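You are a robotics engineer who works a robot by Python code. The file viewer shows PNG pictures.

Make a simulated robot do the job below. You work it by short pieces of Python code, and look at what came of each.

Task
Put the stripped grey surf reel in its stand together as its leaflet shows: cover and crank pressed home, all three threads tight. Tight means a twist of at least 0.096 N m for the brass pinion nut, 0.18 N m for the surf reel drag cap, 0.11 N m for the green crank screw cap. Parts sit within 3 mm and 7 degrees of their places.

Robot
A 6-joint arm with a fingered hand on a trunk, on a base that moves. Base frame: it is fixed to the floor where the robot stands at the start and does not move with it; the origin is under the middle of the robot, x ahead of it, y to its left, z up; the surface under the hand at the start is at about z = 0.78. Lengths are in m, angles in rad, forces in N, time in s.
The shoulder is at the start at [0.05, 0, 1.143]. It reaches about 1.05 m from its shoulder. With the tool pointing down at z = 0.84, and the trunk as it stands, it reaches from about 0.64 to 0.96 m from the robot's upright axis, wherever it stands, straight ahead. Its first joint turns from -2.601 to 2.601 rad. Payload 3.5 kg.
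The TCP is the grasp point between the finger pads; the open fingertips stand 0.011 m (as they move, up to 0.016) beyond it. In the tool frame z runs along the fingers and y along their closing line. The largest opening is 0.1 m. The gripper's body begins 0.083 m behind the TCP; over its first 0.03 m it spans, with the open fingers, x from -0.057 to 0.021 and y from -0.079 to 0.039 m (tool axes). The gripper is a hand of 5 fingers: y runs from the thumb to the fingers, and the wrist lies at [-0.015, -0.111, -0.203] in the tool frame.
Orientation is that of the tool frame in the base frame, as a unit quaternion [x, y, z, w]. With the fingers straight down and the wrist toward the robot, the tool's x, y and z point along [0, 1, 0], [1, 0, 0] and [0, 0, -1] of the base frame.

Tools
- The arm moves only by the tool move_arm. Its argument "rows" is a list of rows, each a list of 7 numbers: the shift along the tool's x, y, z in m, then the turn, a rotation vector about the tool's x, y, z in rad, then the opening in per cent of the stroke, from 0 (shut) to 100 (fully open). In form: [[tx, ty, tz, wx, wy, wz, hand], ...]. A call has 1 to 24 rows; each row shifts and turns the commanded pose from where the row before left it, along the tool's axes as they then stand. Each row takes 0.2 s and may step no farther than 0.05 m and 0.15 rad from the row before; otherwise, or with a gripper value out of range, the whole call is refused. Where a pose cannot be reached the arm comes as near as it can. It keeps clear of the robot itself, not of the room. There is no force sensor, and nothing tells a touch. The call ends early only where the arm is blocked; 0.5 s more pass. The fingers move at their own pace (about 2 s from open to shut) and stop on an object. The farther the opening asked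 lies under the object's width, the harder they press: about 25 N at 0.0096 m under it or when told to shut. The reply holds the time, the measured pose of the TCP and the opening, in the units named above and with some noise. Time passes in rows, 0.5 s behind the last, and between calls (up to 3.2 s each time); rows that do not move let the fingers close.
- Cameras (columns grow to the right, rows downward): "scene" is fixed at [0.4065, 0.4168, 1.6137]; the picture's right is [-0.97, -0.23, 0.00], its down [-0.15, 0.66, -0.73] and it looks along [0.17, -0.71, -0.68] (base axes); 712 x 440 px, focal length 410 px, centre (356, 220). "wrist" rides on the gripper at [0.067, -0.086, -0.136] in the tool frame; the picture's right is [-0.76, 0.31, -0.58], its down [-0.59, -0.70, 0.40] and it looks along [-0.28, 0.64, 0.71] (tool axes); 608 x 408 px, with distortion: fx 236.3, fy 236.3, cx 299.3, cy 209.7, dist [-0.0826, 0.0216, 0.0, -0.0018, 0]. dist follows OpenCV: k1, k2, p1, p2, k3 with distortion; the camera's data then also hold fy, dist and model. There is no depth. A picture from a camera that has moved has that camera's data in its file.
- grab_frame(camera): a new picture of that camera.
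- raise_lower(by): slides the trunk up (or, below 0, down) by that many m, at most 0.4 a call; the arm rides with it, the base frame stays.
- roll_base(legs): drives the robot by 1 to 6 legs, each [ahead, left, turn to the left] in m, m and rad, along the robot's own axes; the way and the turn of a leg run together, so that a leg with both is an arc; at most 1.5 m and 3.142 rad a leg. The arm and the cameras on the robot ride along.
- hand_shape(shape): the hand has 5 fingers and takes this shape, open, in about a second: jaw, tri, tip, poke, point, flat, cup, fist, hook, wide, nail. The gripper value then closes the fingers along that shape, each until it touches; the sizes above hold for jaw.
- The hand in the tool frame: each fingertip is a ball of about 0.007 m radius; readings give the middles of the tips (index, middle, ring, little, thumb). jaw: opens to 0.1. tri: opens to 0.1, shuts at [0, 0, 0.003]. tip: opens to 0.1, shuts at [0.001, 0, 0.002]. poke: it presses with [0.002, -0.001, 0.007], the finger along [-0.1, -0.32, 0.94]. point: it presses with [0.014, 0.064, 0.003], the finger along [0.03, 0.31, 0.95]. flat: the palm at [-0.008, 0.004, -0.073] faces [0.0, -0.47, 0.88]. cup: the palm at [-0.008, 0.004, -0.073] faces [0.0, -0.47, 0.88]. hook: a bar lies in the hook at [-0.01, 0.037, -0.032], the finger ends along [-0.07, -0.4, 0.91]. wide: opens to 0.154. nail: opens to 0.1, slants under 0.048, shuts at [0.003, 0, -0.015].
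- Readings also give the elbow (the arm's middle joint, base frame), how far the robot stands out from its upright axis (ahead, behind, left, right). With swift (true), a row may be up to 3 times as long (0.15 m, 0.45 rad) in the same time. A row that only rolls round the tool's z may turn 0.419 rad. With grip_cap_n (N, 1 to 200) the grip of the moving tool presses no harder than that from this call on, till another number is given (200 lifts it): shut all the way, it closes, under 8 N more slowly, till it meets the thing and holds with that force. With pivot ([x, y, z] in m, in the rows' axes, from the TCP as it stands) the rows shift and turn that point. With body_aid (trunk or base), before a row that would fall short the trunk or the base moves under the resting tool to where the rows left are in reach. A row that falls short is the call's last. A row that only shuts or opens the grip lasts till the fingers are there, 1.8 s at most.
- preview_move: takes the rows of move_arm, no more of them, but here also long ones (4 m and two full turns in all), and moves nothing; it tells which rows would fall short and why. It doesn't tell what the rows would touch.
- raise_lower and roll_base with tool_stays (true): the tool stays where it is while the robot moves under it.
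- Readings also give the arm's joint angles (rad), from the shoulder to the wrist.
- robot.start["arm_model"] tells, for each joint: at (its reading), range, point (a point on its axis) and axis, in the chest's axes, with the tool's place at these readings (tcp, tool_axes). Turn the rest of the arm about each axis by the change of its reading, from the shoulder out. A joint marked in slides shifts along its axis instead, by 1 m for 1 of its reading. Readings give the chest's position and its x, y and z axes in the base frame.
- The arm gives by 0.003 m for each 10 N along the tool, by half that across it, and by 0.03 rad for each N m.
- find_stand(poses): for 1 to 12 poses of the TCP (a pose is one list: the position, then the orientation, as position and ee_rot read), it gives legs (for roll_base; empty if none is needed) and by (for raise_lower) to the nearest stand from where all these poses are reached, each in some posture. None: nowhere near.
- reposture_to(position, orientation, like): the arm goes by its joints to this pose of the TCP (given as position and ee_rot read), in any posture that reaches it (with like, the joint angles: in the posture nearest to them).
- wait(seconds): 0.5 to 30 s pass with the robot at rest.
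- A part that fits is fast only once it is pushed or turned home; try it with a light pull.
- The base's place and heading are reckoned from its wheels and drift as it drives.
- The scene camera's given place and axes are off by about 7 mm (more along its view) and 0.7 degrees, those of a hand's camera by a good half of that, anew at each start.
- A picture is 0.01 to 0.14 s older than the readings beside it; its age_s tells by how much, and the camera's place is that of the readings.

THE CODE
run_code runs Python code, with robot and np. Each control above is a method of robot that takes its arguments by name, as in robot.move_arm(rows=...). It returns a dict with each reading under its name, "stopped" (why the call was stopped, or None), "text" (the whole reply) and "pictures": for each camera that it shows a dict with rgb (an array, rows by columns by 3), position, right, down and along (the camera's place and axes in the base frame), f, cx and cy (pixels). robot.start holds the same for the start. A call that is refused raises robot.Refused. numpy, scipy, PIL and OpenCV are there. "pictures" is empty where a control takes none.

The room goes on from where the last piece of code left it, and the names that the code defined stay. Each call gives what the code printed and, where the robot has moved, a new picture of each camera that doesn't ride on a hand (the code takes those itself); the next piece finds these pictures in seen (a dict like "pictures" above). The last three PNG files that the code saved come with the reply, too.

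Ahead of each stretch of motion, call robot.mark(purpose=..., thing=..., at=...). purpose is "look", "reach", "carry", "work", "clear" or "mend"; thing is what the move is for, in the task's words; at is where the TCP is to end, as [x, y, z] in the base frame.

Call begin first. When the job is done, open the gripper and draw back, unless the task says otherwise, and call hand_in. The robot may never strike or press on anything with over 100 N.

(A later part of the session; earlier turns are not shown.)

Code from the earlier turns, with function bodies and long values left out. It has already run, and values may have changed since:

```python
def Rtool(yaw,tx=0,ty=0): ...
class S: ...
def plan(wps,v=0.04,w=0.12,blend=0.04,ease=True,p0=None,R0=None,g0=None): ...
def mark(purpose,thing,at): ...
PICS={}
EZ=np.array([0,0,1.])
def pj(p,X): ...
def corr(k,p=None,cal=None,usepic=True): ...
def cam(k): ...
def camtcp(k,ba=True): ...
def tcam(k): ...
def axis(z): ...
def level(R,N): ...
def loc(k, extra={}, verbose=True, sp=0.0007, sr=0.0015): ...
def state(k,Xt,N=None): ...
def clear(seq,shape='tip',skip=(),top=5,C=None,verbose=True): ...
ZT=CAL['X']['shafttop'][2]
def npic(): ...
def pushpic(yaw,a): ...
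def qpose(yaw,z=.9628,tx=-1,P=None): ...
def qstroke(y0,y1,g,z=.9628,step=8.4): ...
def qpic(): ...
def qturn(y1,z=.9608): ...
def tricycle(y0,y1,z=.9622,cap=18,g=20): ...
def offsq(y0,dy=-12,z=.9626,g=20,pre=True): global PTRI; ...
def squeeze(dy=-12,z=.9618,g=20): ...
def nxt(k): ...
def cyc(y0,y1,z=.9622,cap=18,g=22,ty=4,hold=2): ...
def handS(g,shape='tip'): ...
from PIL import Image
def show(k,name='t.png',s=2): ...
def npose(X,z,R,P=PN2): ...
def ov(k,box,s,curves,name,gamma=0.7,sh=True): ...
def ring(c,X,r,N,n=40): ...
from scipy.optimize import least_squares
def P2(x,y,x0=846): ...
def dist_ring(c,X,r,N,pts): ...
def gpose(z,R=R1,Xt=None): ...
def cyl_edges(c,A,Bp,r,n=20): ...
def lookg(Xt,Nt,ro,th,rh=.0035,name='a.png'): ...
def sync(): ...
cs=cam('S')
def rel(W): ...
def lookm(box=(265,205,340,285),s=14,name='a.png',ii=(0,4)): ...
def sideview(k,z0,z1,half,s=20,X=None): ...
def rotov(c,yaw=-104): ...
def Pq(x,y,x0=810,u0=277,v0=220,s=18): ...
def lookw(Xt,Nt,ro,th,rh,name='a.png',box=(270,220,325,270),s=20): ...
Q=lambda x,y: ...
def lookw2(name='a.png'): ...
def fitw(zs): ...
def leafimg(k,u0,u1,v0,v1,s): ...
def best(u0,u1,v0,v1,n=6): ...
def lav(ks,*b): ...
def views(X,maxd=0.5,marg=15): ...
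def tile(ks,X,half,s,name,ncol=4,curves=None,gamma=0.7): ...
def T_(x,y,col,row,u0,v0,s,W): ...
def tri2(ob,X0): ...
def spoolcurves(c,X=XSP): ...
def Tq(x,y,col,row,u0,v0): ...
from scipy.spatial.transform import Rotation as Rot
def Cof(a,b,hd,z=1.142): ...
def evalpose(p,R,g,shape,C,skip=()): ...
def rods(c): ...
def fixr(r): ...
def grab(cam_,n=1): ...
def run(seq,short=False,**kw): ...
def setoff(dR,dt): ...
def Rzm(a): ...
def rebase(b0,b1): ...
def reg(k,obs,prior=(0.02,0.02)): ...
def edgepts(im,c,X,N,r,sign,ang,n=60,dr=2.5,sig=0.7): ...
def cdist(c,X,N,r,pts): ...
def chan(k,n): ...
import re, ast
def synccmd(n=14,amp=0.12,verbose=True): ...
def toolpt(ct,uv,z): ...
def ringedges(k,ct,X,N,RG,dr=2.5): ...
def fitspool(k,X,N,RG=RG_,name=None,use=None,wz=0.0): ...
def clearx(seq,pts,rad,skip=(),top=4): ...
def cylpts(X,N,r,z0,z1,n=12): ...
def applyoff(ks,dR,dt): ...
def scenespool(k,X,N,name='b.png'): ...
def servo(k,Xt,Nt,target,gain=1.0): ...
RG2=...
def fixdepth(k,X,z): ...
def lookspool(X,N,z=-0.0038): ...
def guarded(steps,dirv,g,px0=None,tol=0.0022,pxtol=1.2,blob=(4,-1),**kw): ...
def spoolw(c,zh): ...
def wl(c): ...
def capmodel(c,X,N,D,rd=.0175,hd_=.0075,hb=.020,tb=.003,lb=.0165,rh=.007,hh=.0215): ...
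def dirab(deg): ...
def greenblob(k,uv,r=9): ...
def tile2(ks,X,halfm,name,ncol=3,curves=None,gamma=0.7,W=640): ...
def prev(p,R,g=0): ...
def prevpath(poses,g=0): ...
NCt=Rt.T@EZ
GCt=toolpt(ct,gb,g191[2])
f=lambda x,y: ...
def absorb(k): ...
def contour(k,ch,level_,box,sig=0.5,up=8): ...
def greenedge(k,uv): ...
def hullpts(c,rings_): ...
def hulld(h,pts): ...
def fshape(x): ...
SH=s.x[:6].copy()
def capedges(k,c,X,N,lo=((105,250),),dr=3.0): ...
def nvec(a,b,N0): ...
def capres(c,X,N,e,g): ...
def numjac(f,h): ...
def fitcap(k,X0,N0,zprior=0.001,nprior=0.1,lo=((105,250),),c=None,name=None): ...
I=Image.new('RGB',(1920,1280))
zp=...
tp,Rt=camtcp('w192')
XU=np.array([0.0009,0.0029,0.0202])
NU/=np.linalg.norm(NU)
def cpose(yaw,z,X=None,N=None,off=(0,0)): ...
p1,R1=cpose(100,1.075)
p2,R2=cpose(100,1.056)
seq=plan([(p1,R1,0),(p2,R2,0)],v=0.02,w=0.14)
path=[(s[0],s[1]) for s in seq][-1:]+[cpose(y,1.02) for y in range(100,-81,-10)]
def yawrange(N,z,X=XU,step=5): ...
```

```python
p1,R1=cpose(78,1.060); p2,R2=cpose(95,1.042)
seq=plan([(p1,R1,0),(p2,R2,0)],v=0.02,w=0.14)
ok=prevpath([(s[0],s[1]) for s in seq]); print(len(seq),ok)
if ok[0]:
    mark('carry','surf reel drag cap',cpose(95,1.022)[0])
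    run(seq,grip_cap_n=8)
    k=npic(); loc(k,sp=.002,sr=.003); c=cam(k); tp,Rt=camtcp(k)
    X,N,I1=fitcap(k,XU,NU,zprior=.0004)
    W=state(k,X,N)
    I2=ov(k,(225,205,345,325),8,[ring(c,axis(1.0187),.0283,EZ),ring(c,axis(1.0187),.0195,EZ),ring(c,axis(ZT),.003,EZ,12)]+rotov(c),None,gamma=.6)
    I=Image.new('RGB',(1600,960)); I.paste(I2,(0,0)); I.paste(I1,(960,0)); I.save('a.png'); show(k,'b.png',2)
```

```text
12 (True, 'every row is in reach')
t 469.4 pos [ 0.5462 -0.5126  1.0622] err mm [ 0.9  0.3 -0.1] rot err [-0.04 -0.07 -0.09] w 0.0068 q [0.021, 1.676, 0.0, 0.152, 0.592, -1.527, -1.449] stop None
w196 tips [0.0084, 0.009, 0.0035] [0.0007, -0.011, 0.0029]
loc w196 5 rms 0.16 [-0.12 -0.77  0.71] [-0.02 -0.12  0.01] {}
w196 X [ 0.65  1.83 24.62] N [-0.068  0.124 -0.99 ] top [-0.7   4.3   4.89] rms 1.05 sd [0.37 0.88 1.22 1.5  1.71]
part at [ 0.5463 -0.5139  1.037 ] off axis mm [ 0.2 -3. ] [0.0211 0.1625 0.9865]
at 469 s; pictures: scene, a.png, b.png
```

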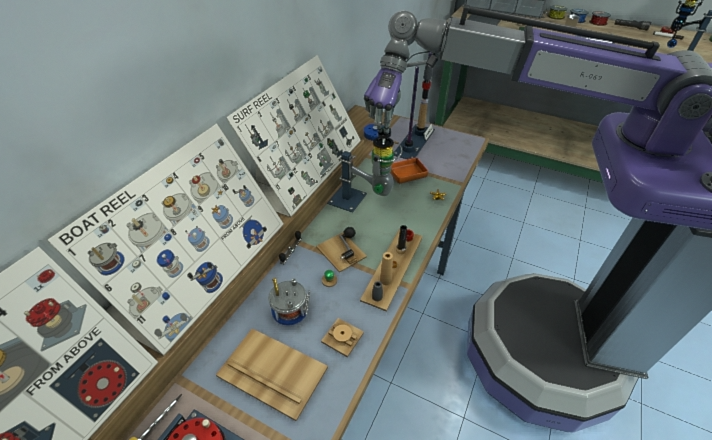

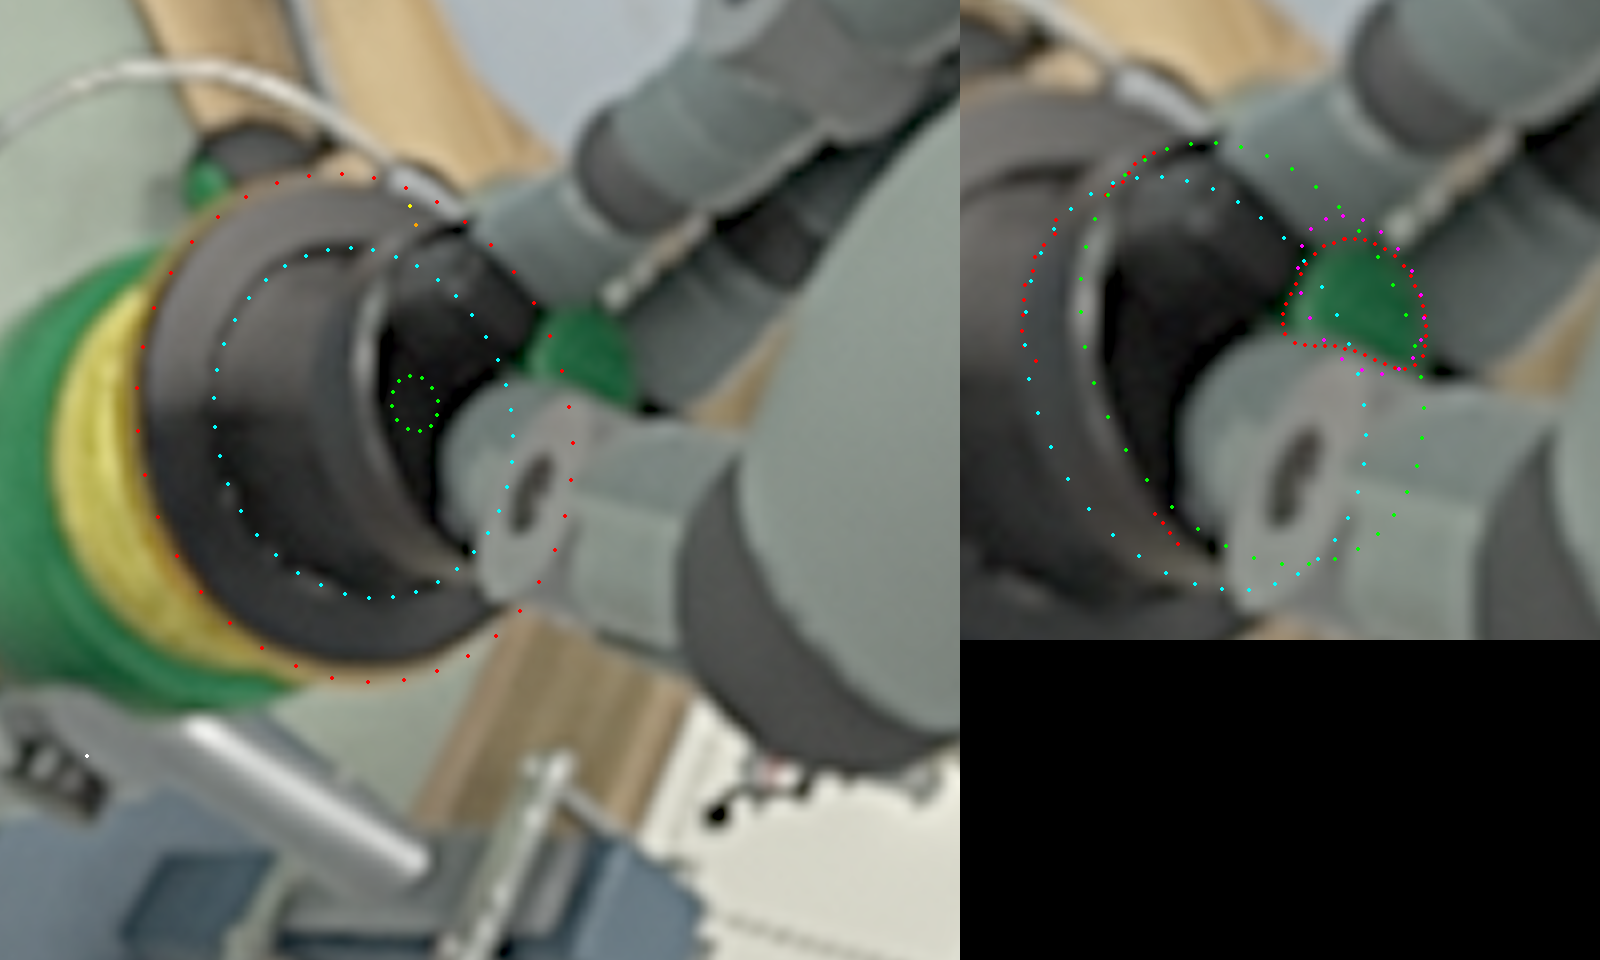

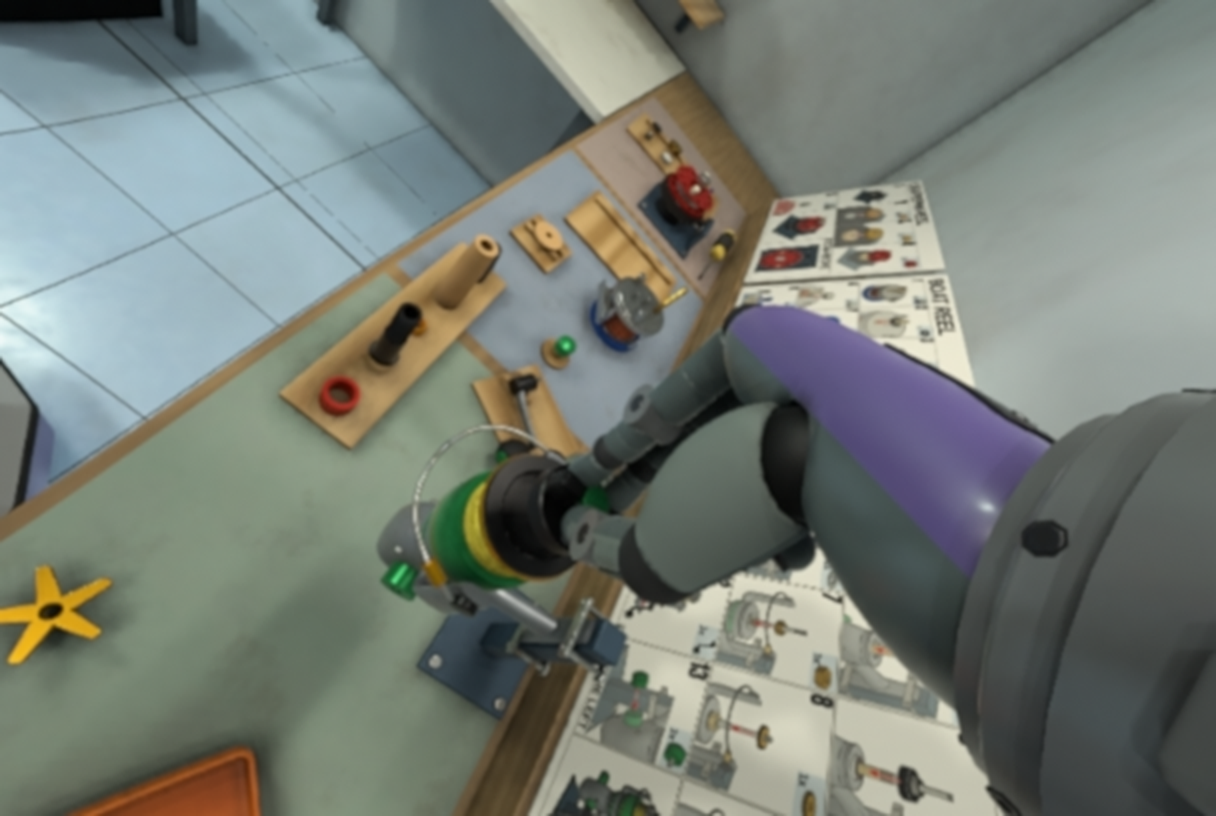

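```python
print(S.last['fingertips'])
sc=grab('scene',8); PICS['sc_c2']=sc
k2=npic()
I1=ov('w196',(255,215,335,290),12,[],None,gamma=0.4)
I2=ov('w195',(255,215,335,290),12,[],None,gamma=0.4)
I=Image.new('RGB',(1920,900)); I.paste(I1,(0,0)); I.paste(I2,(960,0)); I.save('a.png')
tp,Rt=camtcp('w196')
Xw=tp+Rt@XU; Nw=Rt@NU
I1=ov(sc,(360,105,410,165),16,[ring(cs,Xw,SH[0],Nw),ring(cs,Xw+SH[2]*Nw,SH[0],Nw),ring(cs,axis(1.0187),.0283,EZ),pj(cs,tp+np.array(S.last['fingertips'])[[0,1,4]]@Rt.T)],None,gamma=0.5)
I2=ov(sc,(360,105,410,165),16,[],None,gamma=0.5)
I=Image.new('RGB',(1600,960)); I.paste(I1,(0,0)); I.paste(I2,(800,0)); I.save('b.png')
```

```text
[[0.0084, 0.009, 0.0035], [-0.0092, 0.0106, 0.0041], [-0.0232, -0.0195, -0.0558], [-0.032, -0.0171, -0.0635], [0.0007, -0.011, 0.0029]]
w197 tips [0.0084, 0.009, 0.0035] [0.0007, -0.011, 0.0029]
at 469 s; pictures: a.png, b.png
```

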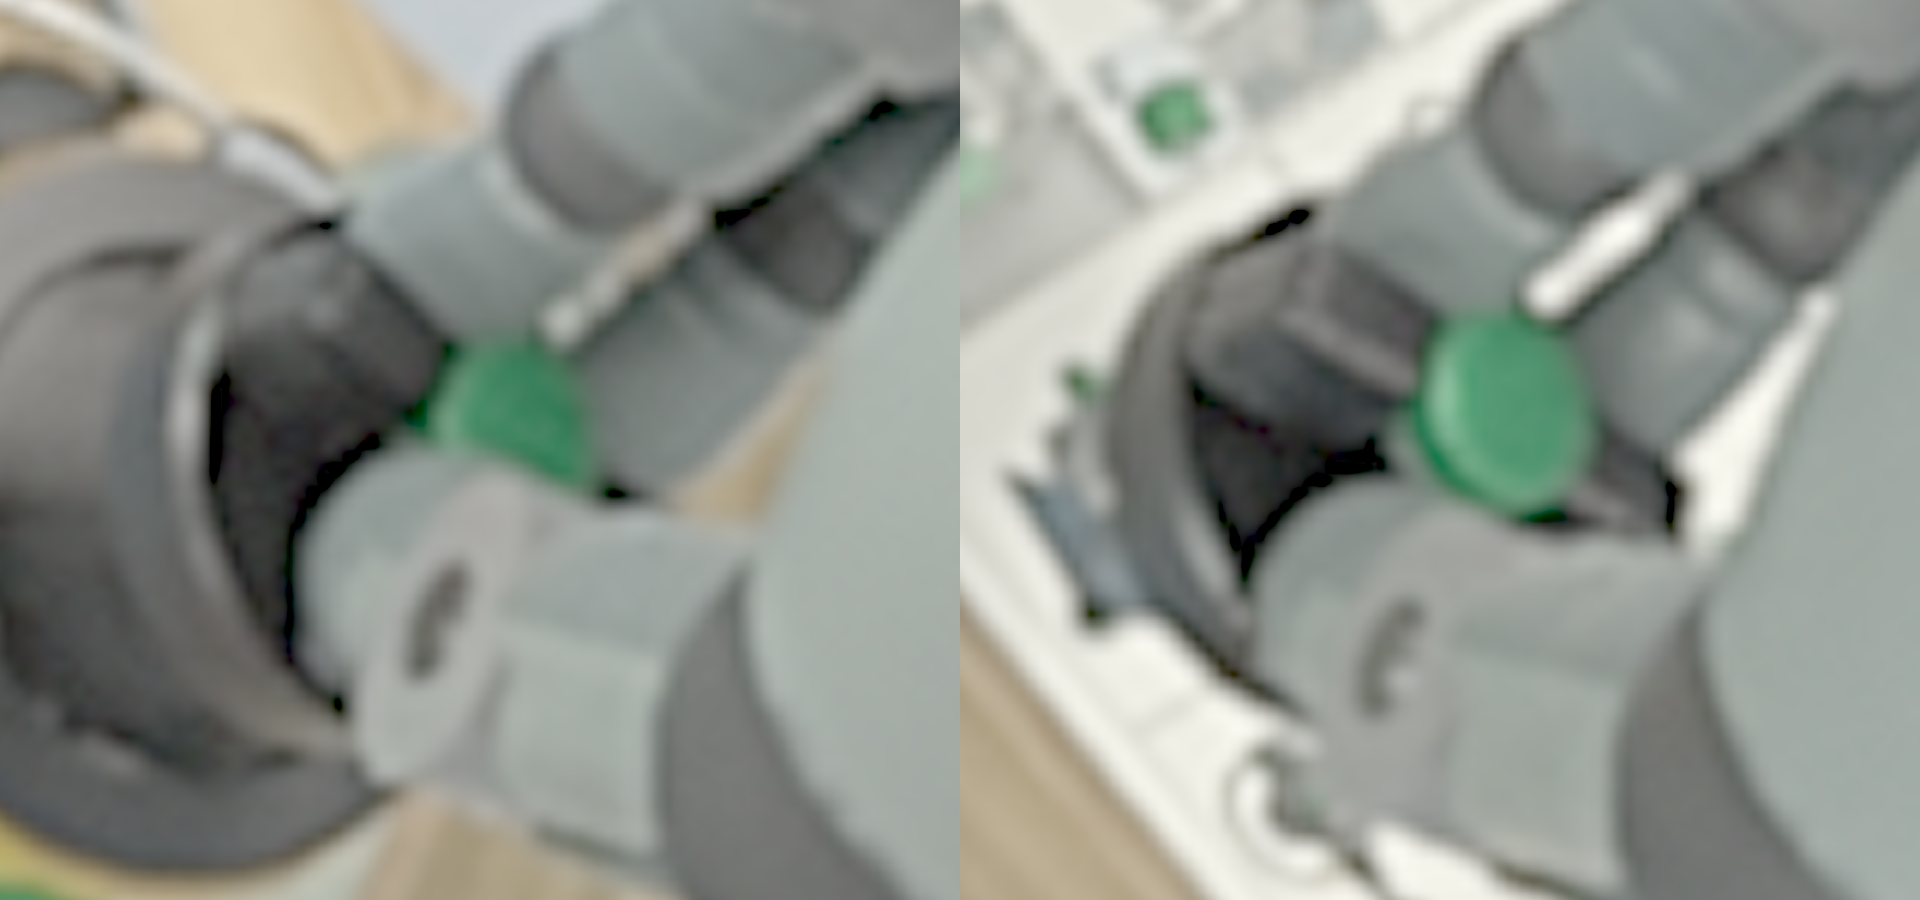

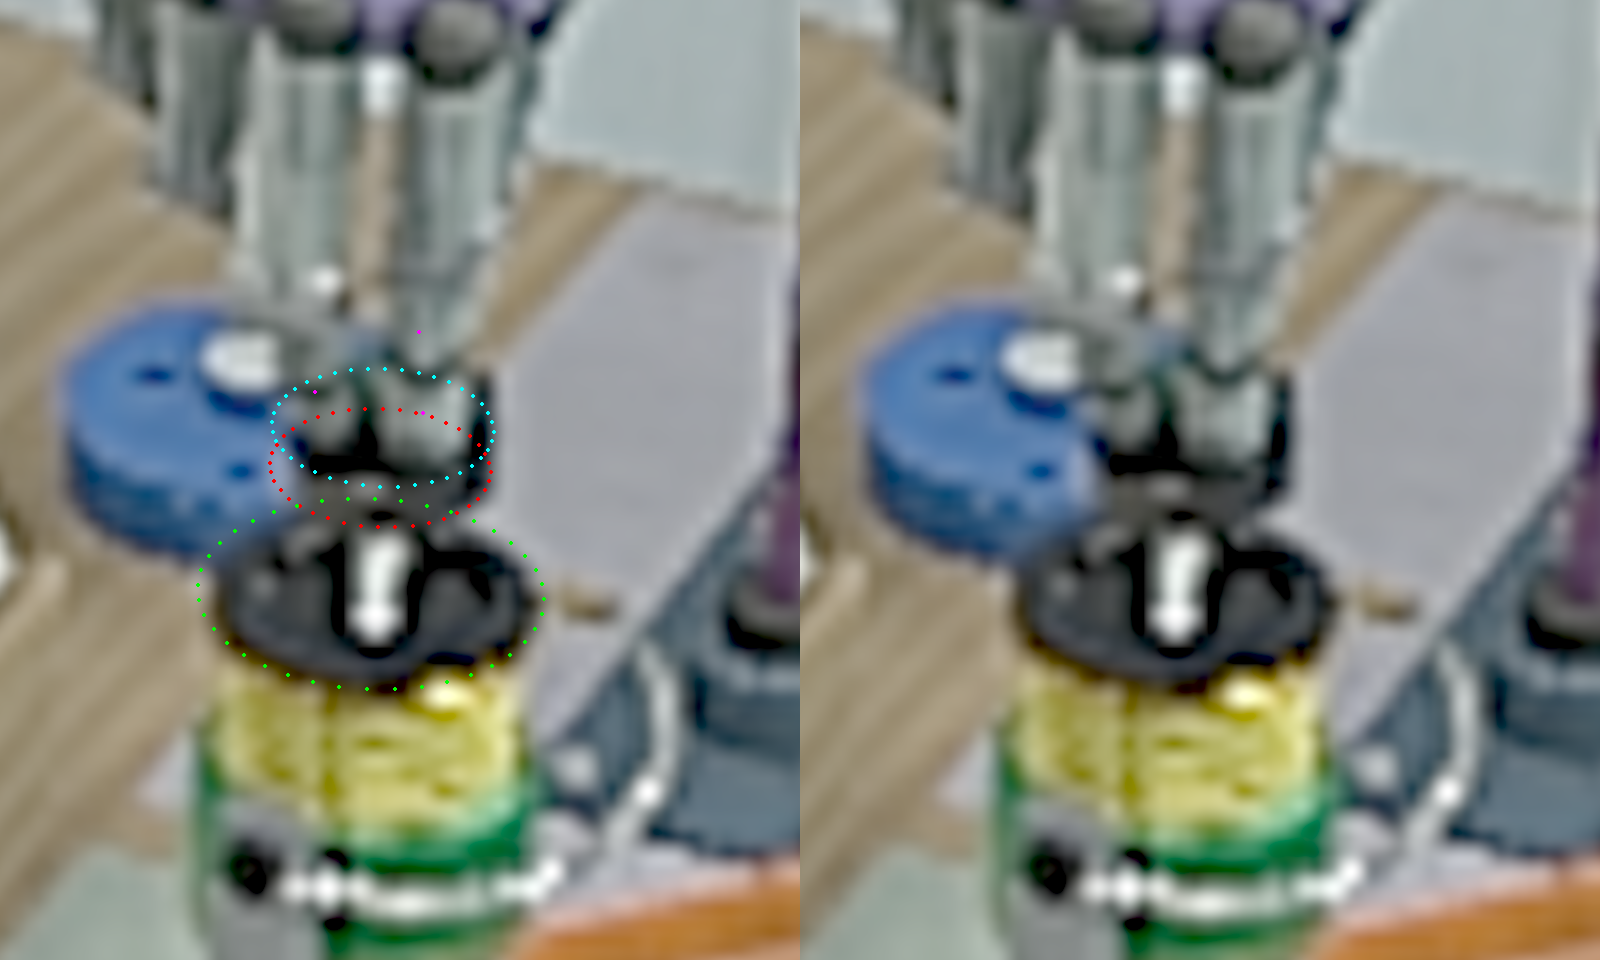

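```python
avg=(np.array(PICS['w196']['rgb'],float)+PICS['w197']['rgb'])/2
PICS['w196']['rgb']=avg
ct=tcam('w196')
# calibrate the inner edge of the rim on w193/w194
cal={}
for k in ['w193','w194']:
    X,N,_=fitcap(k,XU,NU,zprior=.0004)
    e=edgepts(chan(k,'gs'),tcam(k),X+SH[2]*N,N,.0163,+1,[(135,190)],n=100,dr=2.5)
    print(k,np.round(cdist(tcam(k),X+SH[2]*N,N,.0163,e),2))
k='w196'
X0=np.array([.0015,.0015,.0218]);N0=np.array([-.06,-.02,-1]);N0/=np.linalg.norm(N0)
gs_=chan(k,'gs')
ei=edgepts(gs_,ct,X0+SH[2]*N0,N0,.0163,+1,[(115,205)],n=100,dr=3)
eo=edgepts(gs_,ct,X0,N0,SH[0],+1,[(165,215)],n=100,dr=3)
eo2=edgepts(gs_,ct,X0,N0,SH[0],-1,[(95,150)],n=100,dr=3)
eu=edgepts(gs_,ct,X0+SH[2]*N0,N0,SH[0],+1,[(240,265)],n=100,dr=3)
g=greenedge(k,greenblob(k,(297,250)))
I1=ov(k,(255,215,335,290),12,[ei,eo,eo2,eu,g],None,gamma=0.5)
I2=ov(k,(255,215,335,290),12,[ring(ct,X0,SH[0],N0),ring(ct,X0+SH[2]*N0,.0163,N0),ring(ct,X0+SH[3]*N0,SH[4],N0)],None,gamma=0.5)
I=Image.new('RGB',(1920,900)); I.paste(I1,(0,0)); I.paste(I2,(960,0)); I.save('a.png')
```

```text
w193 X [ 0.94  2.74 20.31] N [-0.064 -0.027 -0.998] top [-0.33  2.21  0.43] rms 0.21 sd [0.15 0.24 0.37 0.7  0.81]
w193 [-0.31 -0.25 -0.15 -0.72 -0.48 -0.22 -0.69 -0.2  -0.61 -0.08  0.41  1.25]
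w194 X [ 0.65  3.39 20.21] N [-0.056 -0.077 -0.995] top [-0.47  1.87  0.38] rms 0.25 sd [0.16 0.23 0.37 0.76 0.8 ]
w194 [-0.15 -0.14 -0.83 -0.71 -0.72 -1.14 -0.79 -1.16 -0.86 -1.15 -0.68 -0.53]
at 469 s; pictures: a.png
```

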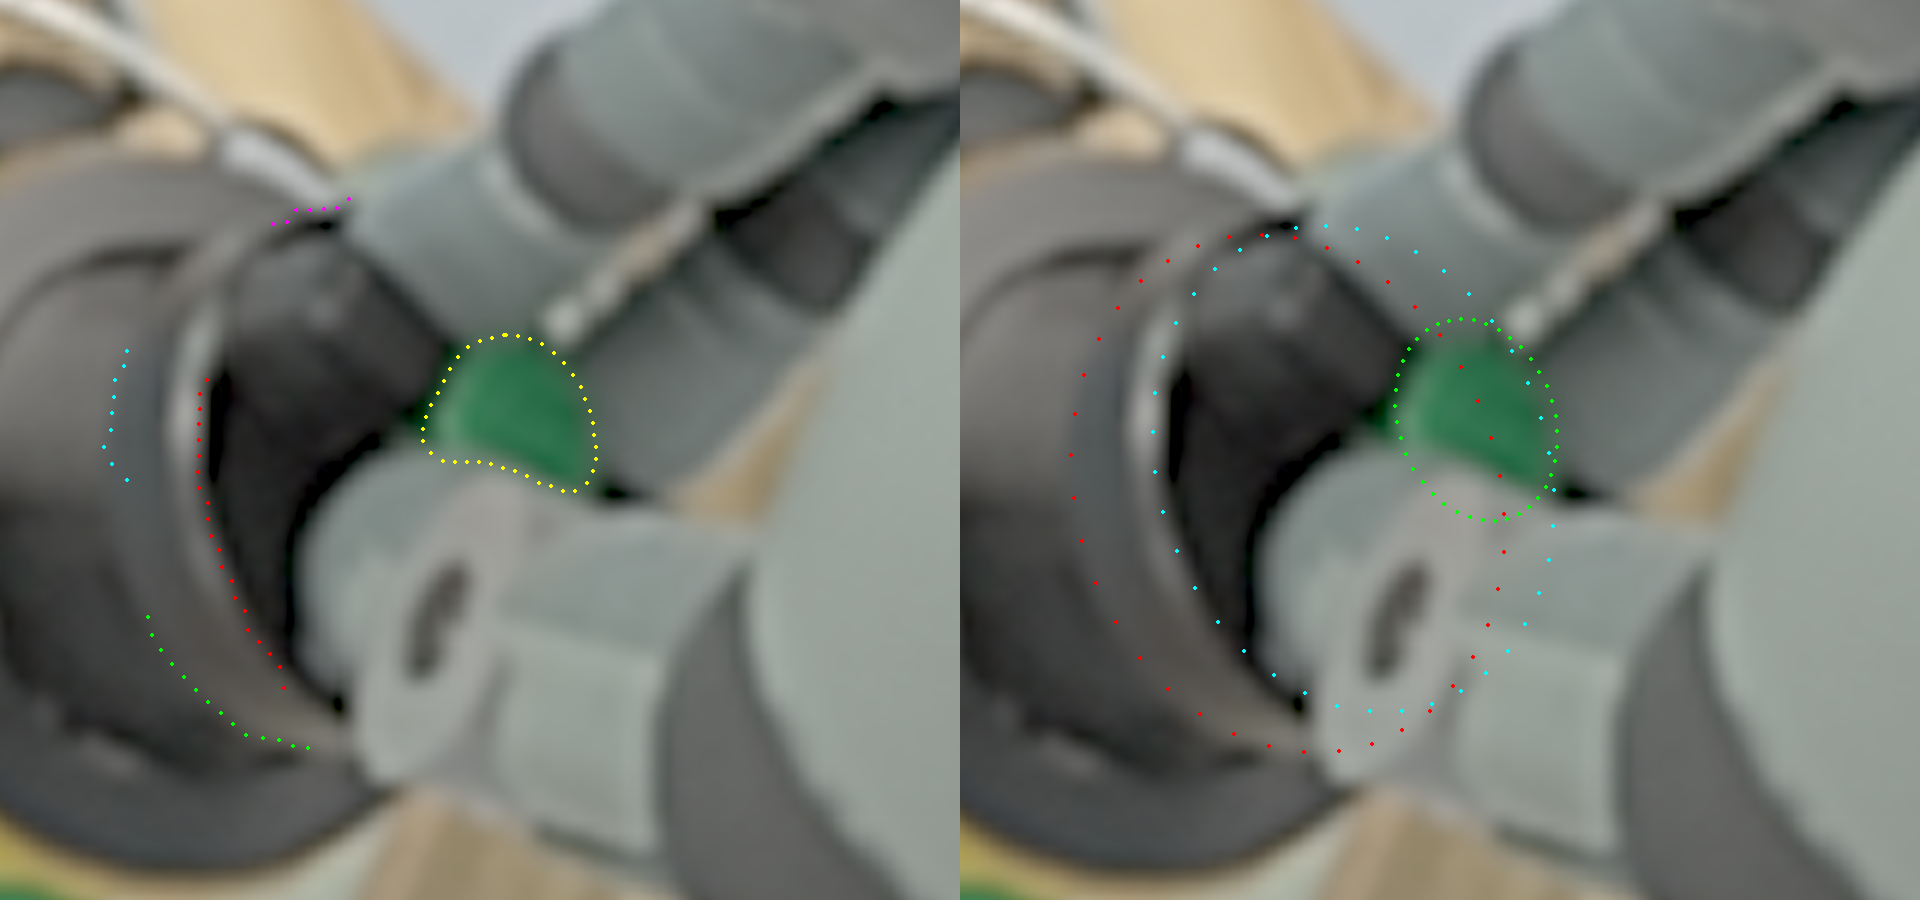

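```python
gg=g[(g[:,1]<252)]
def f(x):
    X=x[:3];N=nvec(x[3],x[4],N0)
    return np.r_[(cdist(ct,X+SH[2]*N,N,.0163,ei)+0.55)/.4,cdist(ct,X,N,SH[0],np.vstack([eo,eo2[:-3]]))/.5,cdist(ct,X+SH[2]*N,N,SH[0],eu[:4])/.5,
       hulld(hullpts(ct,[(X+SH[3]*N,SH[4],N),(X+(SH[3]-SH[5])*N,SH[4],N)]),gg)/.6,(X[2]-.0218)/zp,x[3:]/.08]
for zp in (.0003,.001,.01):
    s=least_squares(f,np.r_[X0,0,0],jac=numjac(f,np.array([1e-4]*3+[5e-3]*2)),x_scale=[1e-3]*3+[.05]*2,loss='soft_l1')
    X=s.x[:3];N=nvec(s.x[3],s.x[4],N0); print(np.round(X*1e3,2),np.round(N,3),np.round((X+SH[3]*N)*1e3,2),s.fun.std().round(2))
    if zp==.001: XU1,NU1=X,N
# spool rim in this picture
k='w196'; c=cam(k); tp,Rt=camtcp(k)
def spoolfit(k,c,angs=((75,250),)):
    e=edgepts(chan(k,'r'),c,axis(1.0172),EZ,.0283,+1,list(angs),n=100,dr=3)
    return e
e=spoolfit(k,c)
print(np.round(cdist(c,axis(1.0172),EZ,.0283,e),1))
e5=edgepts(chan('w195','r'),cam('w195'),axis(1.0172),EZ,.0283,+1,[(0,359)],n=40,dr=3); print(np.round(cdist(cam('w195'),axis(1.0172),EZ,.0283,e5),1))
ov(k,(215,205,345,325),8,[e,ring(c,axis(1.0172),.0283,EZ),ring(c,axis(1.0187),.0195,EZ),ring(ct,XU1,SH[0],NU1)]+spoolw(c,1.0145)[:1],'a.png',gamma=.8)
state(k,XU1,NU1); print(tp,S.last['position'],S.p)
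```

```text
[ 2.23  1.22 21.69] [-0.125 -0.066 -0.99 ] [-0.27 -0.1   1.97] 0.84
[ 2.34  1.02 21.25] [-0.123 -0.07  -0.99 ] [-0.1  -0.37  1.53] 0.83
[ 2.41  0.88 20.95] [-0.12  -0.072 -0.99 ] [ 0.01 -0.56  1.22] 0.83
[-1.7 -2.1 -0.2  0.1  0.3 -0.1 -0.1 -0.2 -0.   0.2  0.5  0.8  0.4  1.1 -0.2  1.9  1.9  1.2  1.5 -0.3 -0.7 -0.  -1.1 -1.2 -0.4 -0.2 -1.1 -0.7 -0.2 -0.8 -1.2
 -0.9 -1.3 -1.3 -1.2 -1.7 -1.3 -1.6 -1.8 -1.9 -1.9 -1.8 -1.5 -1.2]
[-1.4 -0.3  0.2  0.4  0.2  0.5 -0.2  0.4  0.7  0.5 -0.1  0.1 -0.  -0.5 -0.9 -1.1 -0.8 -0.1 -0.3 -0.2 -0.6 -0.5 -0.1 -0.1 -0.5 -0.4 -0.2 -0.3 -1.  -0.3 -0.1
 -1.4 -1.2 -1.5 -2.  -2.2 -1.9 -1.8 -1.4]
part at [ 0.5443 -0.5143  1.0402] off axis mm [-1.8 -3.3] [ 0.0439 -0.037   0.9984]
[ 0.5451 -0.5145  1.0616] [np.float64(0.5462047012420262), np.float64(-0.5125740600114534), np.float64(1.0622)] [ 0.5453 -0.5129  1.0623]
at 469 s; pictures: a.png
```

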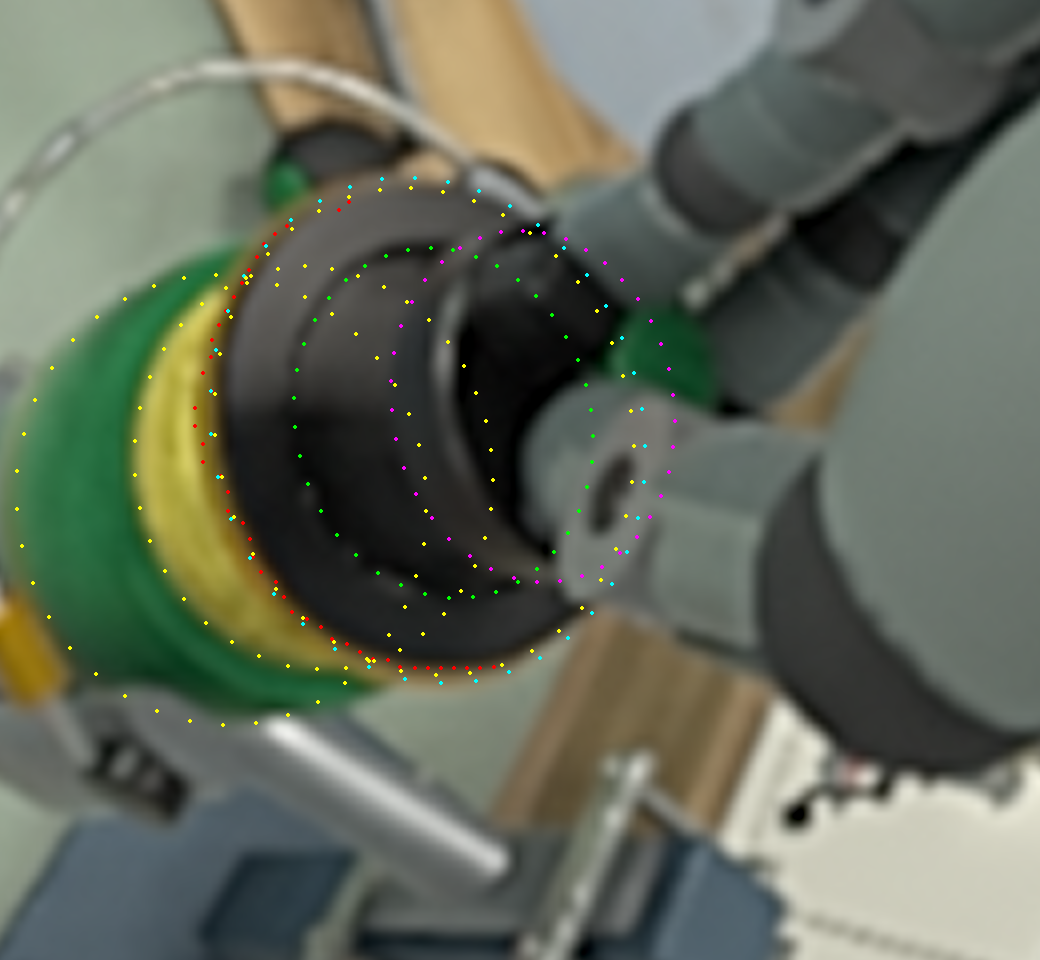

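```python
XU=np.array([0.0022,0.0011,0.0215]); NU=np.array([-0.11,-0.055,-0.992]); NU/=np.linalg.norm(NU)
tgt=axis(1.0308)+[-0.0002,0.0003,0]
p,R=servo('w196',XU,NU,tgt)
print(np.round((p-S.p)*1e3,1),np.degrees(Rot.from_matrix(R@S.R.T).as_rotvec()).round(2))
pm=p+[0,0,0.005]
run([(pm,R,0),(p,R,0)],grip_cap_n=6)
def lookcap(name='a.png'):
    k=npic(); loc(k,sp=.002,sr=.003); c=cam(k); ct=tcam(k); state(k,XU,NU)
    I1=ov(k,(225,205,335,315),8,[ring(c,axis(1.0172),.0283,EZ),ring(c,axis(1.0187),.0195,EZ),ring(ct,XU,SH[0],NU),ring(ct,XU+SH[2]*NU,.016,NU),ring(ct,XU+SH[3]*NU,SH[4],NU,20)]+spoolw(c,1.0145)[:1],None,gamma=.6)
    I2=ov(k,(225,205,335,315),8,[],None,gamma=.5)
    I=Image.new('RGB',(1760,880)); I.paste(I1,(0,0)); I.paste(I2,(880,0)); I.save(name)
    sc=grab('scene',8); PICS['s'+k]=sc; tp,Rt=camtcp(k); Xw=tp+Rt@XU; Nw=Rt@NU
    I1=ov(sc,(360,115,410,165),16,[ring(cs,Xw,SH[0],Nw),ring(cs,Xw+SH[2]*Nw,SH[0],Nw),ring(cs,axis(1.0187),.0283,EZ)],None,gamma=0.6)
    I2=ov(sc,(360,115,410,165),16,[],None,gamma=0.5)
    I=Image.new('RGB',(1600,800)); I.paste(I1,(0,0)); I.paste(I2,(800,0)); I.save('b.png')
    print(S.last['fingertips'][1])
    return k
k=lookcap()
```

```text
[ 0.7  4.  -9.2] [-1.16 -1.94  0.  ]
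t 470.2 pos [ 0.5466 -0.5085  1.0535] err mm [0.6 0.4 0.4] rot err [-0.05  0.11 -0.1 ] w 0.0069 q [0.009, 1.665, 0.0, 0.145, 0.572, -1.485, -1.463] stop None
w198 tips [0.0092, 0.0102, 0.0032] [0.002, -0.0122, 0.0031]
loc w198 9 rms 0.17 [ 0.64  0.67 -0.41] [ 0.01 -0.06  0.06] {}
part at [ 0.5482 -0.5093  1.0311] off axis mm [2.1 1.7] [0.0035 0.0004 1.    ]
[-0.0092, 0.0085, 0.0031]
at 470 s; pictures: scene, a.png, b.png
```

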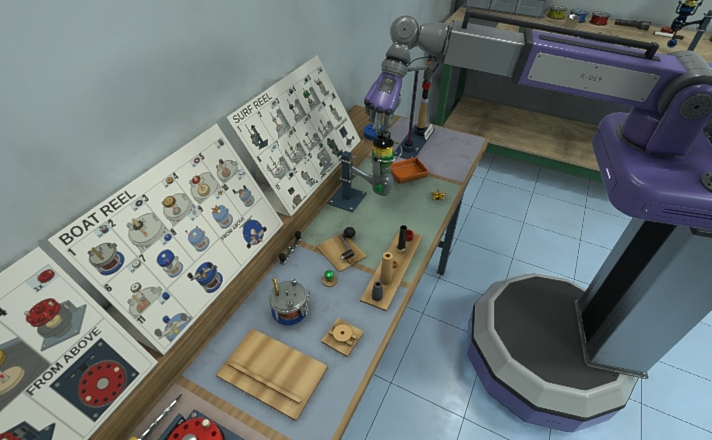

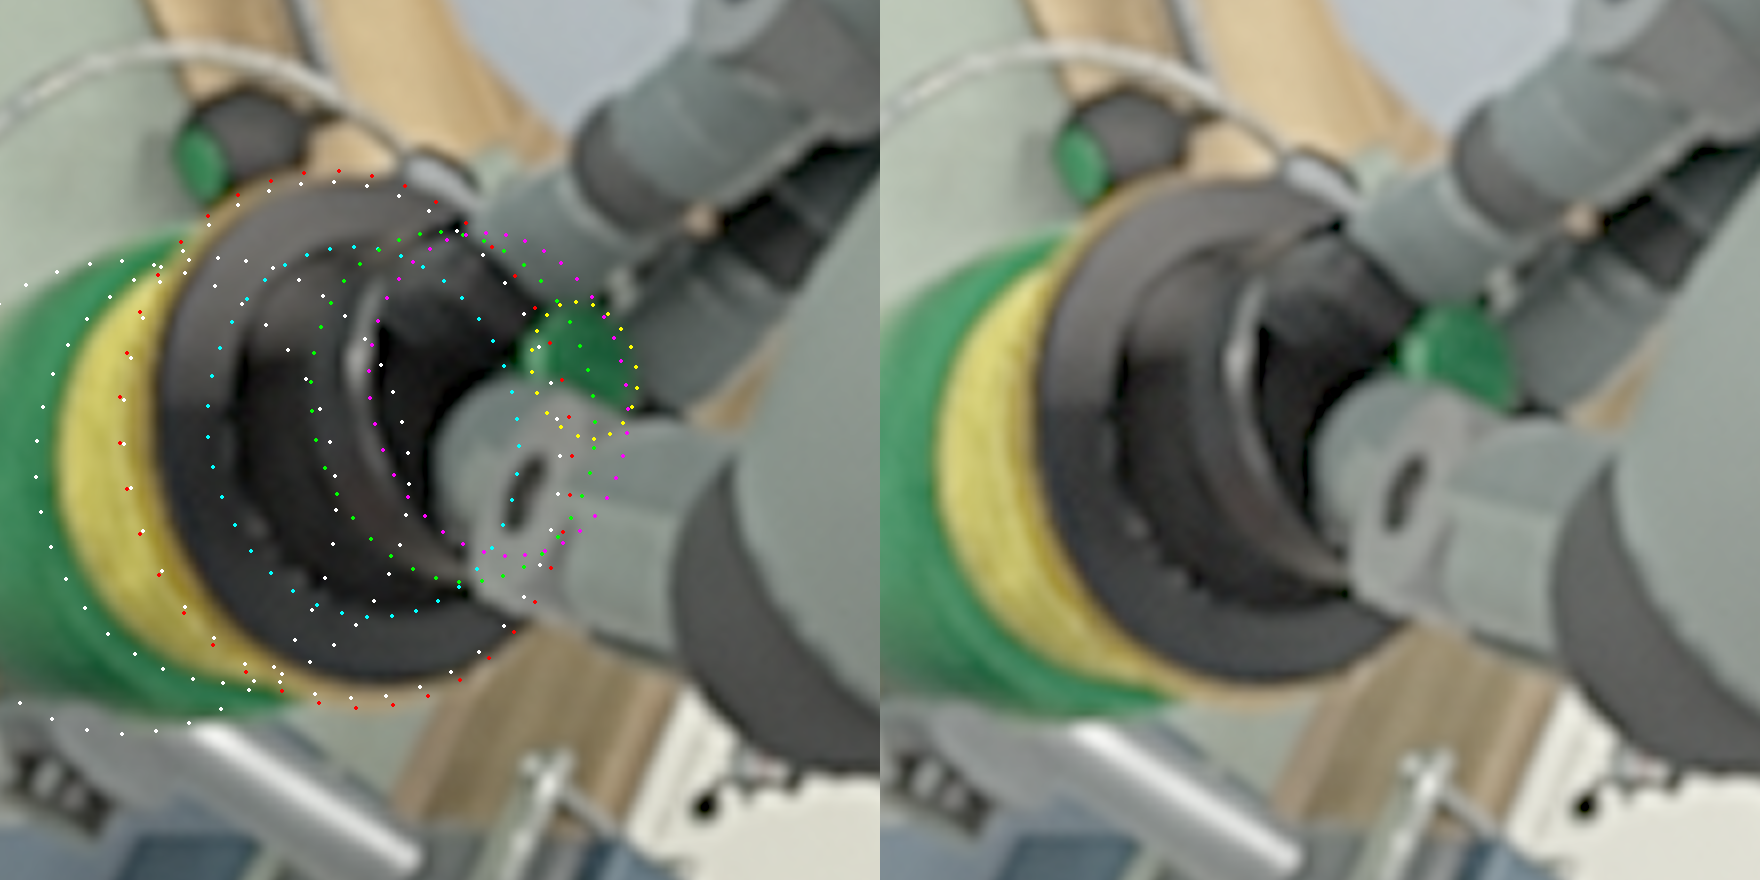

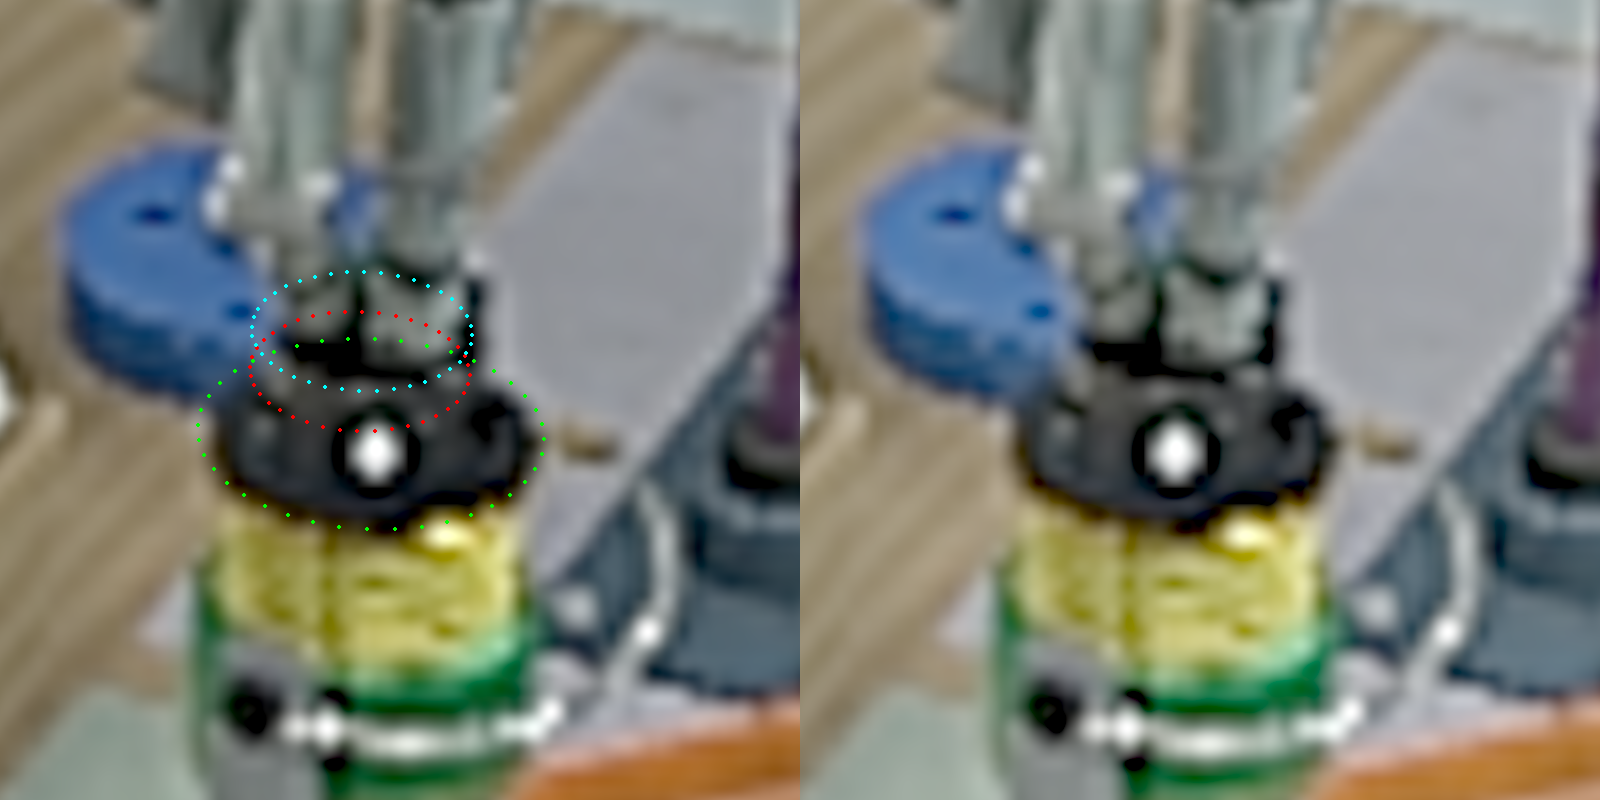

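```python
print(RG2)
def spoolloc(k,verbose=True,name=None,dz=False):
    "returns (tp,Rt): tool pose in the world from the reported pose, shifted so that the spool's rims match"
    c=corr(k,usepic=False); tp,Rt=camtcp(k,False); d=np.zeros(3)
    for it in range(4):
        X=axis(1.0145)+d
        E_=ringedges(k,c,X,EZ,RG2,dr=4 if it<2 else 2.5)
        def f(x):
            Xx=axis(1.0145)+x*1e-3
            return np.r_[np.concatenate([cdist(c,Xx+RG2[n][1]*EZ,EZ,RG2[n][0],p_) for n,p_ in E_.items()]),x[2]/(3 if dz else .05)]
        s=least_squares(f,d*1e3,jac=numjac(f,np.ones(3)*.05),loss='soft_l1',f_scale=.3); d=s.x*1e-3
    if verbose: print(k,'spool shift mm',np.round(d*1e3,2),'rms',s.fun.std().round(2),{n:(len(p_),np.round(np.mean(cdist(c,axis(1.0145)+d+RG2[n][1]*EZ,EZ,RG2[n][0],p_)),2)) for n,p_ in E_.items()})
    if name: ov(k,(205,195,345,325),8,list(E_.values())+[np.vstack([ring(c,axis(1.0145)+d+RG2[n][1]*EZ,RG2[n][0],EZ,30) for n in ('yg','sk','flL')]),ring(c,axis(1.0187)+d,.0195,EZ)],name,0.6)
    return tp-d,Rt
for k in ['w196','w198']:
    for dz in (True,False):
        tp,Rt=spoolloc(k,dz=dz,name='a.png'); print(np.round(tp,4),np.round(camtcp(k)[0],4),np.round(PICS[k]['tcp'],4),np.round((tp+Rt@XU-axis(ZT))*1e3,1))
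```

```text
{'flL': [np.float64(0.027361958462926914), np.float64(0.0016816009958303712), 'gs', 1, [(105, 160), (200, 240)]], 'rec': [np.float64(0.01382256013937225), np.float64(0.005401897580009713), 'gs', -1, [(240, 340)]], 'yg': [np.float64(0.02459739487319107), np.float64(-0.024999700202192485), 'gr', 1, [(125, 215)]], 'sk': [np.float64(0.029470816295445876), np.float64(-0.04961489029113524), 'gr', -1, [(95, 205)]], 'flT': [np.float64(0.02717725677274286), np.float64(0.0049542563226729315), 'gs', 1, [(245, 262), (332, 345)]]}
w196 spool shift mm [ 1.23  3.57 -8.11] rms 0.86 {'flL': (22, np.float64(0.22)), 'rec': (10, np.float64(0.7)), 'yg': (20, np.float64(-0.1)), 'sk': (25, np.float64(-0.01)), 'flT': (8, np.float64(-0.44))}
[ 0.5437 -0.5173  1.0688] [ 0.5451 -0.5145  1.0616] [ 0.5462 -0.5126  1.0622] [-3.1 -6.  19.7]
w196 spool shift mm [-1.12  0.82 -0.  ] rms 0.75 {'flL': (22, np.float64(0.13)), 'rec': (8, np.float64(0.07)), 'yg': (20, np.float64(0.12)), 'sk': (23, np.float64(-0.34)), 'flT': (6, np.float64(-1.46))}
[ 0.546  -0.5145  1.0607] [ 0.5451 -0.5145  1.0616] [ 0.5462 -0.5126  1.0622] [-0.7 -3.3 11.6]
w198 spool shift mm [ 2.26  1.79 -3.04] rms 0.68 {'flL': (23, np.float64(0.07)), 'rec': (7, np.float64(0.5)), 'yg': (20, np.float64(0.05)), 'sk': (25, np.float64(-0.03)), 'flT': (6, np.float64(-0.29))}
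[ 0.5452 -0.5117  1.0561] [ 0.5482 -0.5091  1.0528] [ 0.5466 -0.5085  1.0535] [-0.9 -0.9  6.9]
w198 spool shift mm [ 1.37  0.82 -0.  ] rms 0.71 {'flL': (23, np.float64(0.28)), 'rec': (7, np.float64(0.37)), 'yg': (20, np.float64(-0.02)), 'sk': (24, np.float64(-0.19)), 'flT': (6, np.float64(-0.44))}
[ 0.5461 -0.5108  1.0531] [ 0.5482 -0.5091  1.0528] [ 0.5466 -0.5085  1.0535] [0.  0.  3.9]
at 470 s; pictures: a.png
```

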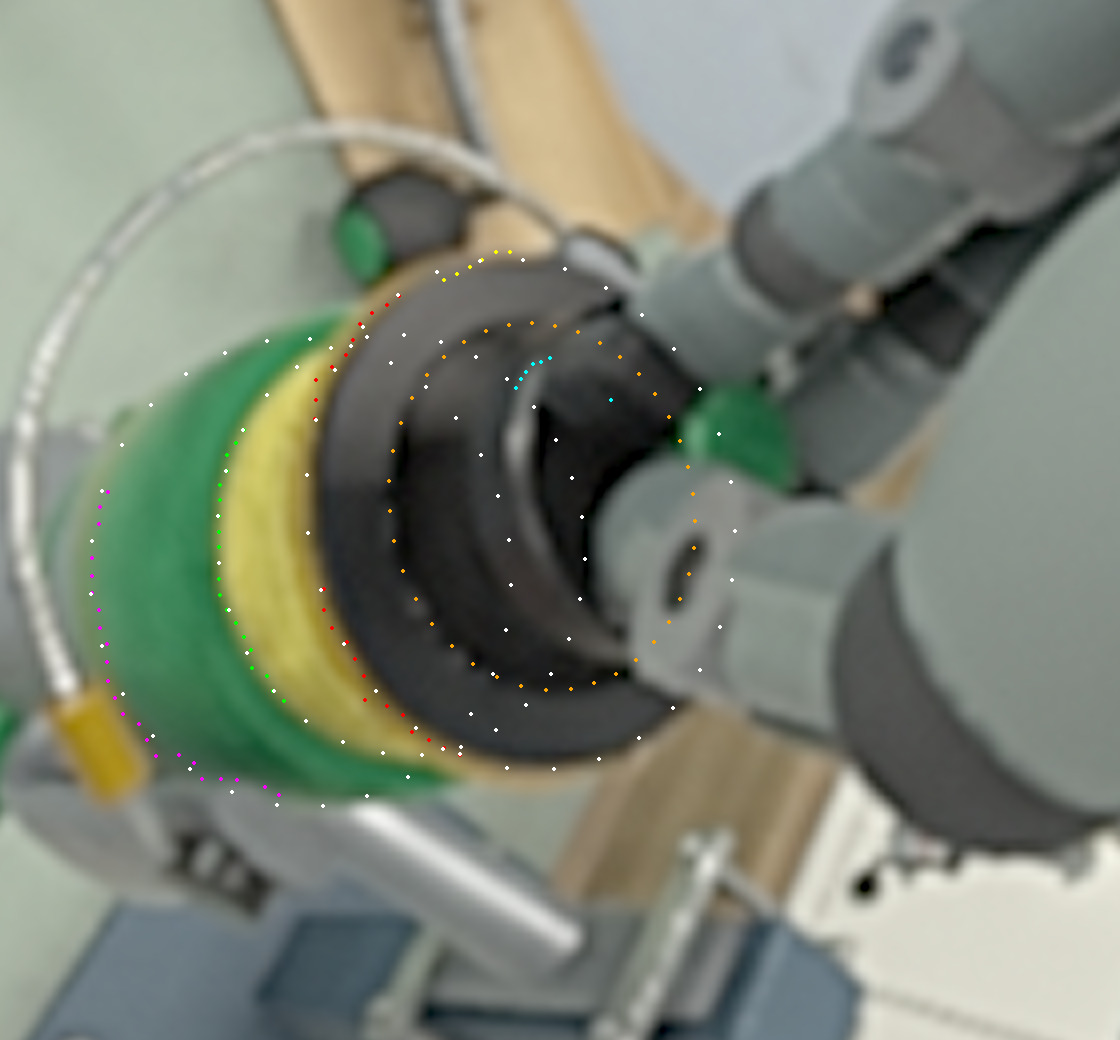

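```python
def gpix():
    PICS['tmp']={'rgb':grab('wrist',4)['rgb']}; return greenblob('tmp',(298,249))
def capdown(steps,tolpx=1.0,tol=0.0016,**kw):
    g0=gpix(); e0=np.array(S.last['position'])-S.p
    for st in steps:
        r=run([(S.p-[0,0,st],S.R,S.g)],**kw)
        e=np.array(r['position'])-S.p; g=gpix(); lag=(e-e0)[2]
        print('   under z %.4f'%((np.array(r['position'])+S.R@XU)[2]-0.0004),'lag %.1f'%(lag*1e3),'green',np.round(g-g0,2),[r['fingertips'][i] for i in (0,1,4)])
        if r['stopped'] or lag>tol or np.linalg.norm(g-g0)>tolpx: print('   STOP'); return False
    return True
capdown([0.004,0.0025,0.0025,0.0025])
k=lookcap()
tp,Rt=spoolloc(k); print(np.round((tp+Rt@XU-axis(ZT))*1e3,1))
```

```text
t 470.8 pos [ 0.5467 -0.5102  1.0494] err mm [ 0.7 -1.3  0.3] rot err [-0.05  0.11 -0.1 ] w 0.0072 q [0.009, 1.658, 0.0, 0.145, 0.572, -1.48, -1.466] stop None
   under z 1.0274 lag -0.1 green [0.32 0.21] [[0.0092, 0.0102, 0.0032], [-0.0091, 0.0099, 0.0031], [0.0008, -0.0118, 0.0029]]
t 471.3 pos [ 0.5466 -0.5092  1.0457] err mm [ 0.6 -0.3 -0.9] rot err [-0.05  0.11 -0.1 ] w 0.0072 q [0.007, 1.655, 0.0, 0.145, 0.572, -1.477, -1.468] stop None
   under z 1.0237 lag -1.3 green [0.29 0.19] [[0.0092, 0.0102, 0.0032], [-0.0091, 0.0099, 0.0031], [0.0008, -0.0118, 0.0029]]
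t 471.7 pos [ 0.5469 -0.5097  1.0439] err mm [ 0.9 -0.8 -0.2] rot err [-0.05  0.11 -0.1 ] w 0.0072 q [0.009, 1.649, 0.0, 0.145, 0.572, -1.473, -1.471] stop None
   under z 1.0219 lag -0.6 green [0.32 0.16] [[0.0092, 0.0102, 0.0032], [-0.0091, 0.0099, 0.0031], [0.0008, -0.0118, 0.0029]]
t 472.4 pos [ 0.545  -0.5104  1.0406] err mm [-1.  -1.5 -1. ] rot err [-0.05  0.11 -0.1 ] w 0.0073 q [0.009, 1.646, 0.0, 0.143, 0.574, -1.47, -1.473] stop None
   under z 1.0186 lag -1.4 green [0.3  0.14] [[0.0092, 0.0102, 0.0032], [-0.0091, 0.0099, 0.0031], [0.0008, -0.0118, 0.0029]]
w199 tips [0.0092, 0.0102, 0.0032] [0.0008, -0.0118, 0.0029]
loc w199 11 rms 0.17 [-0.04 -0.87  0.11] [-0.14 -0.05  0.  ] {}
part at [ 0.5467 -0.5118  1.0199] off axis mm [ 0.6 -0.9] [0.0035 0.0002 1.    ]
[-0.0091, 0.0099, 0.0031]
w199 spool shift mm [ 0.69  1.14 -0.  ] rms 0.74 {'flL': (21, np.float64(0.06)), 'rec': (12, np.float64(-1.08)), 'yg': (20, np.float64(-0.0)), 'sk': (23, np.float64(-0.37)), 'flT': (7, np.float64(-0.06))}
[-0.2 -0.8 -7.6]
at 472 s; pictures: scene, a.png, b.png
```

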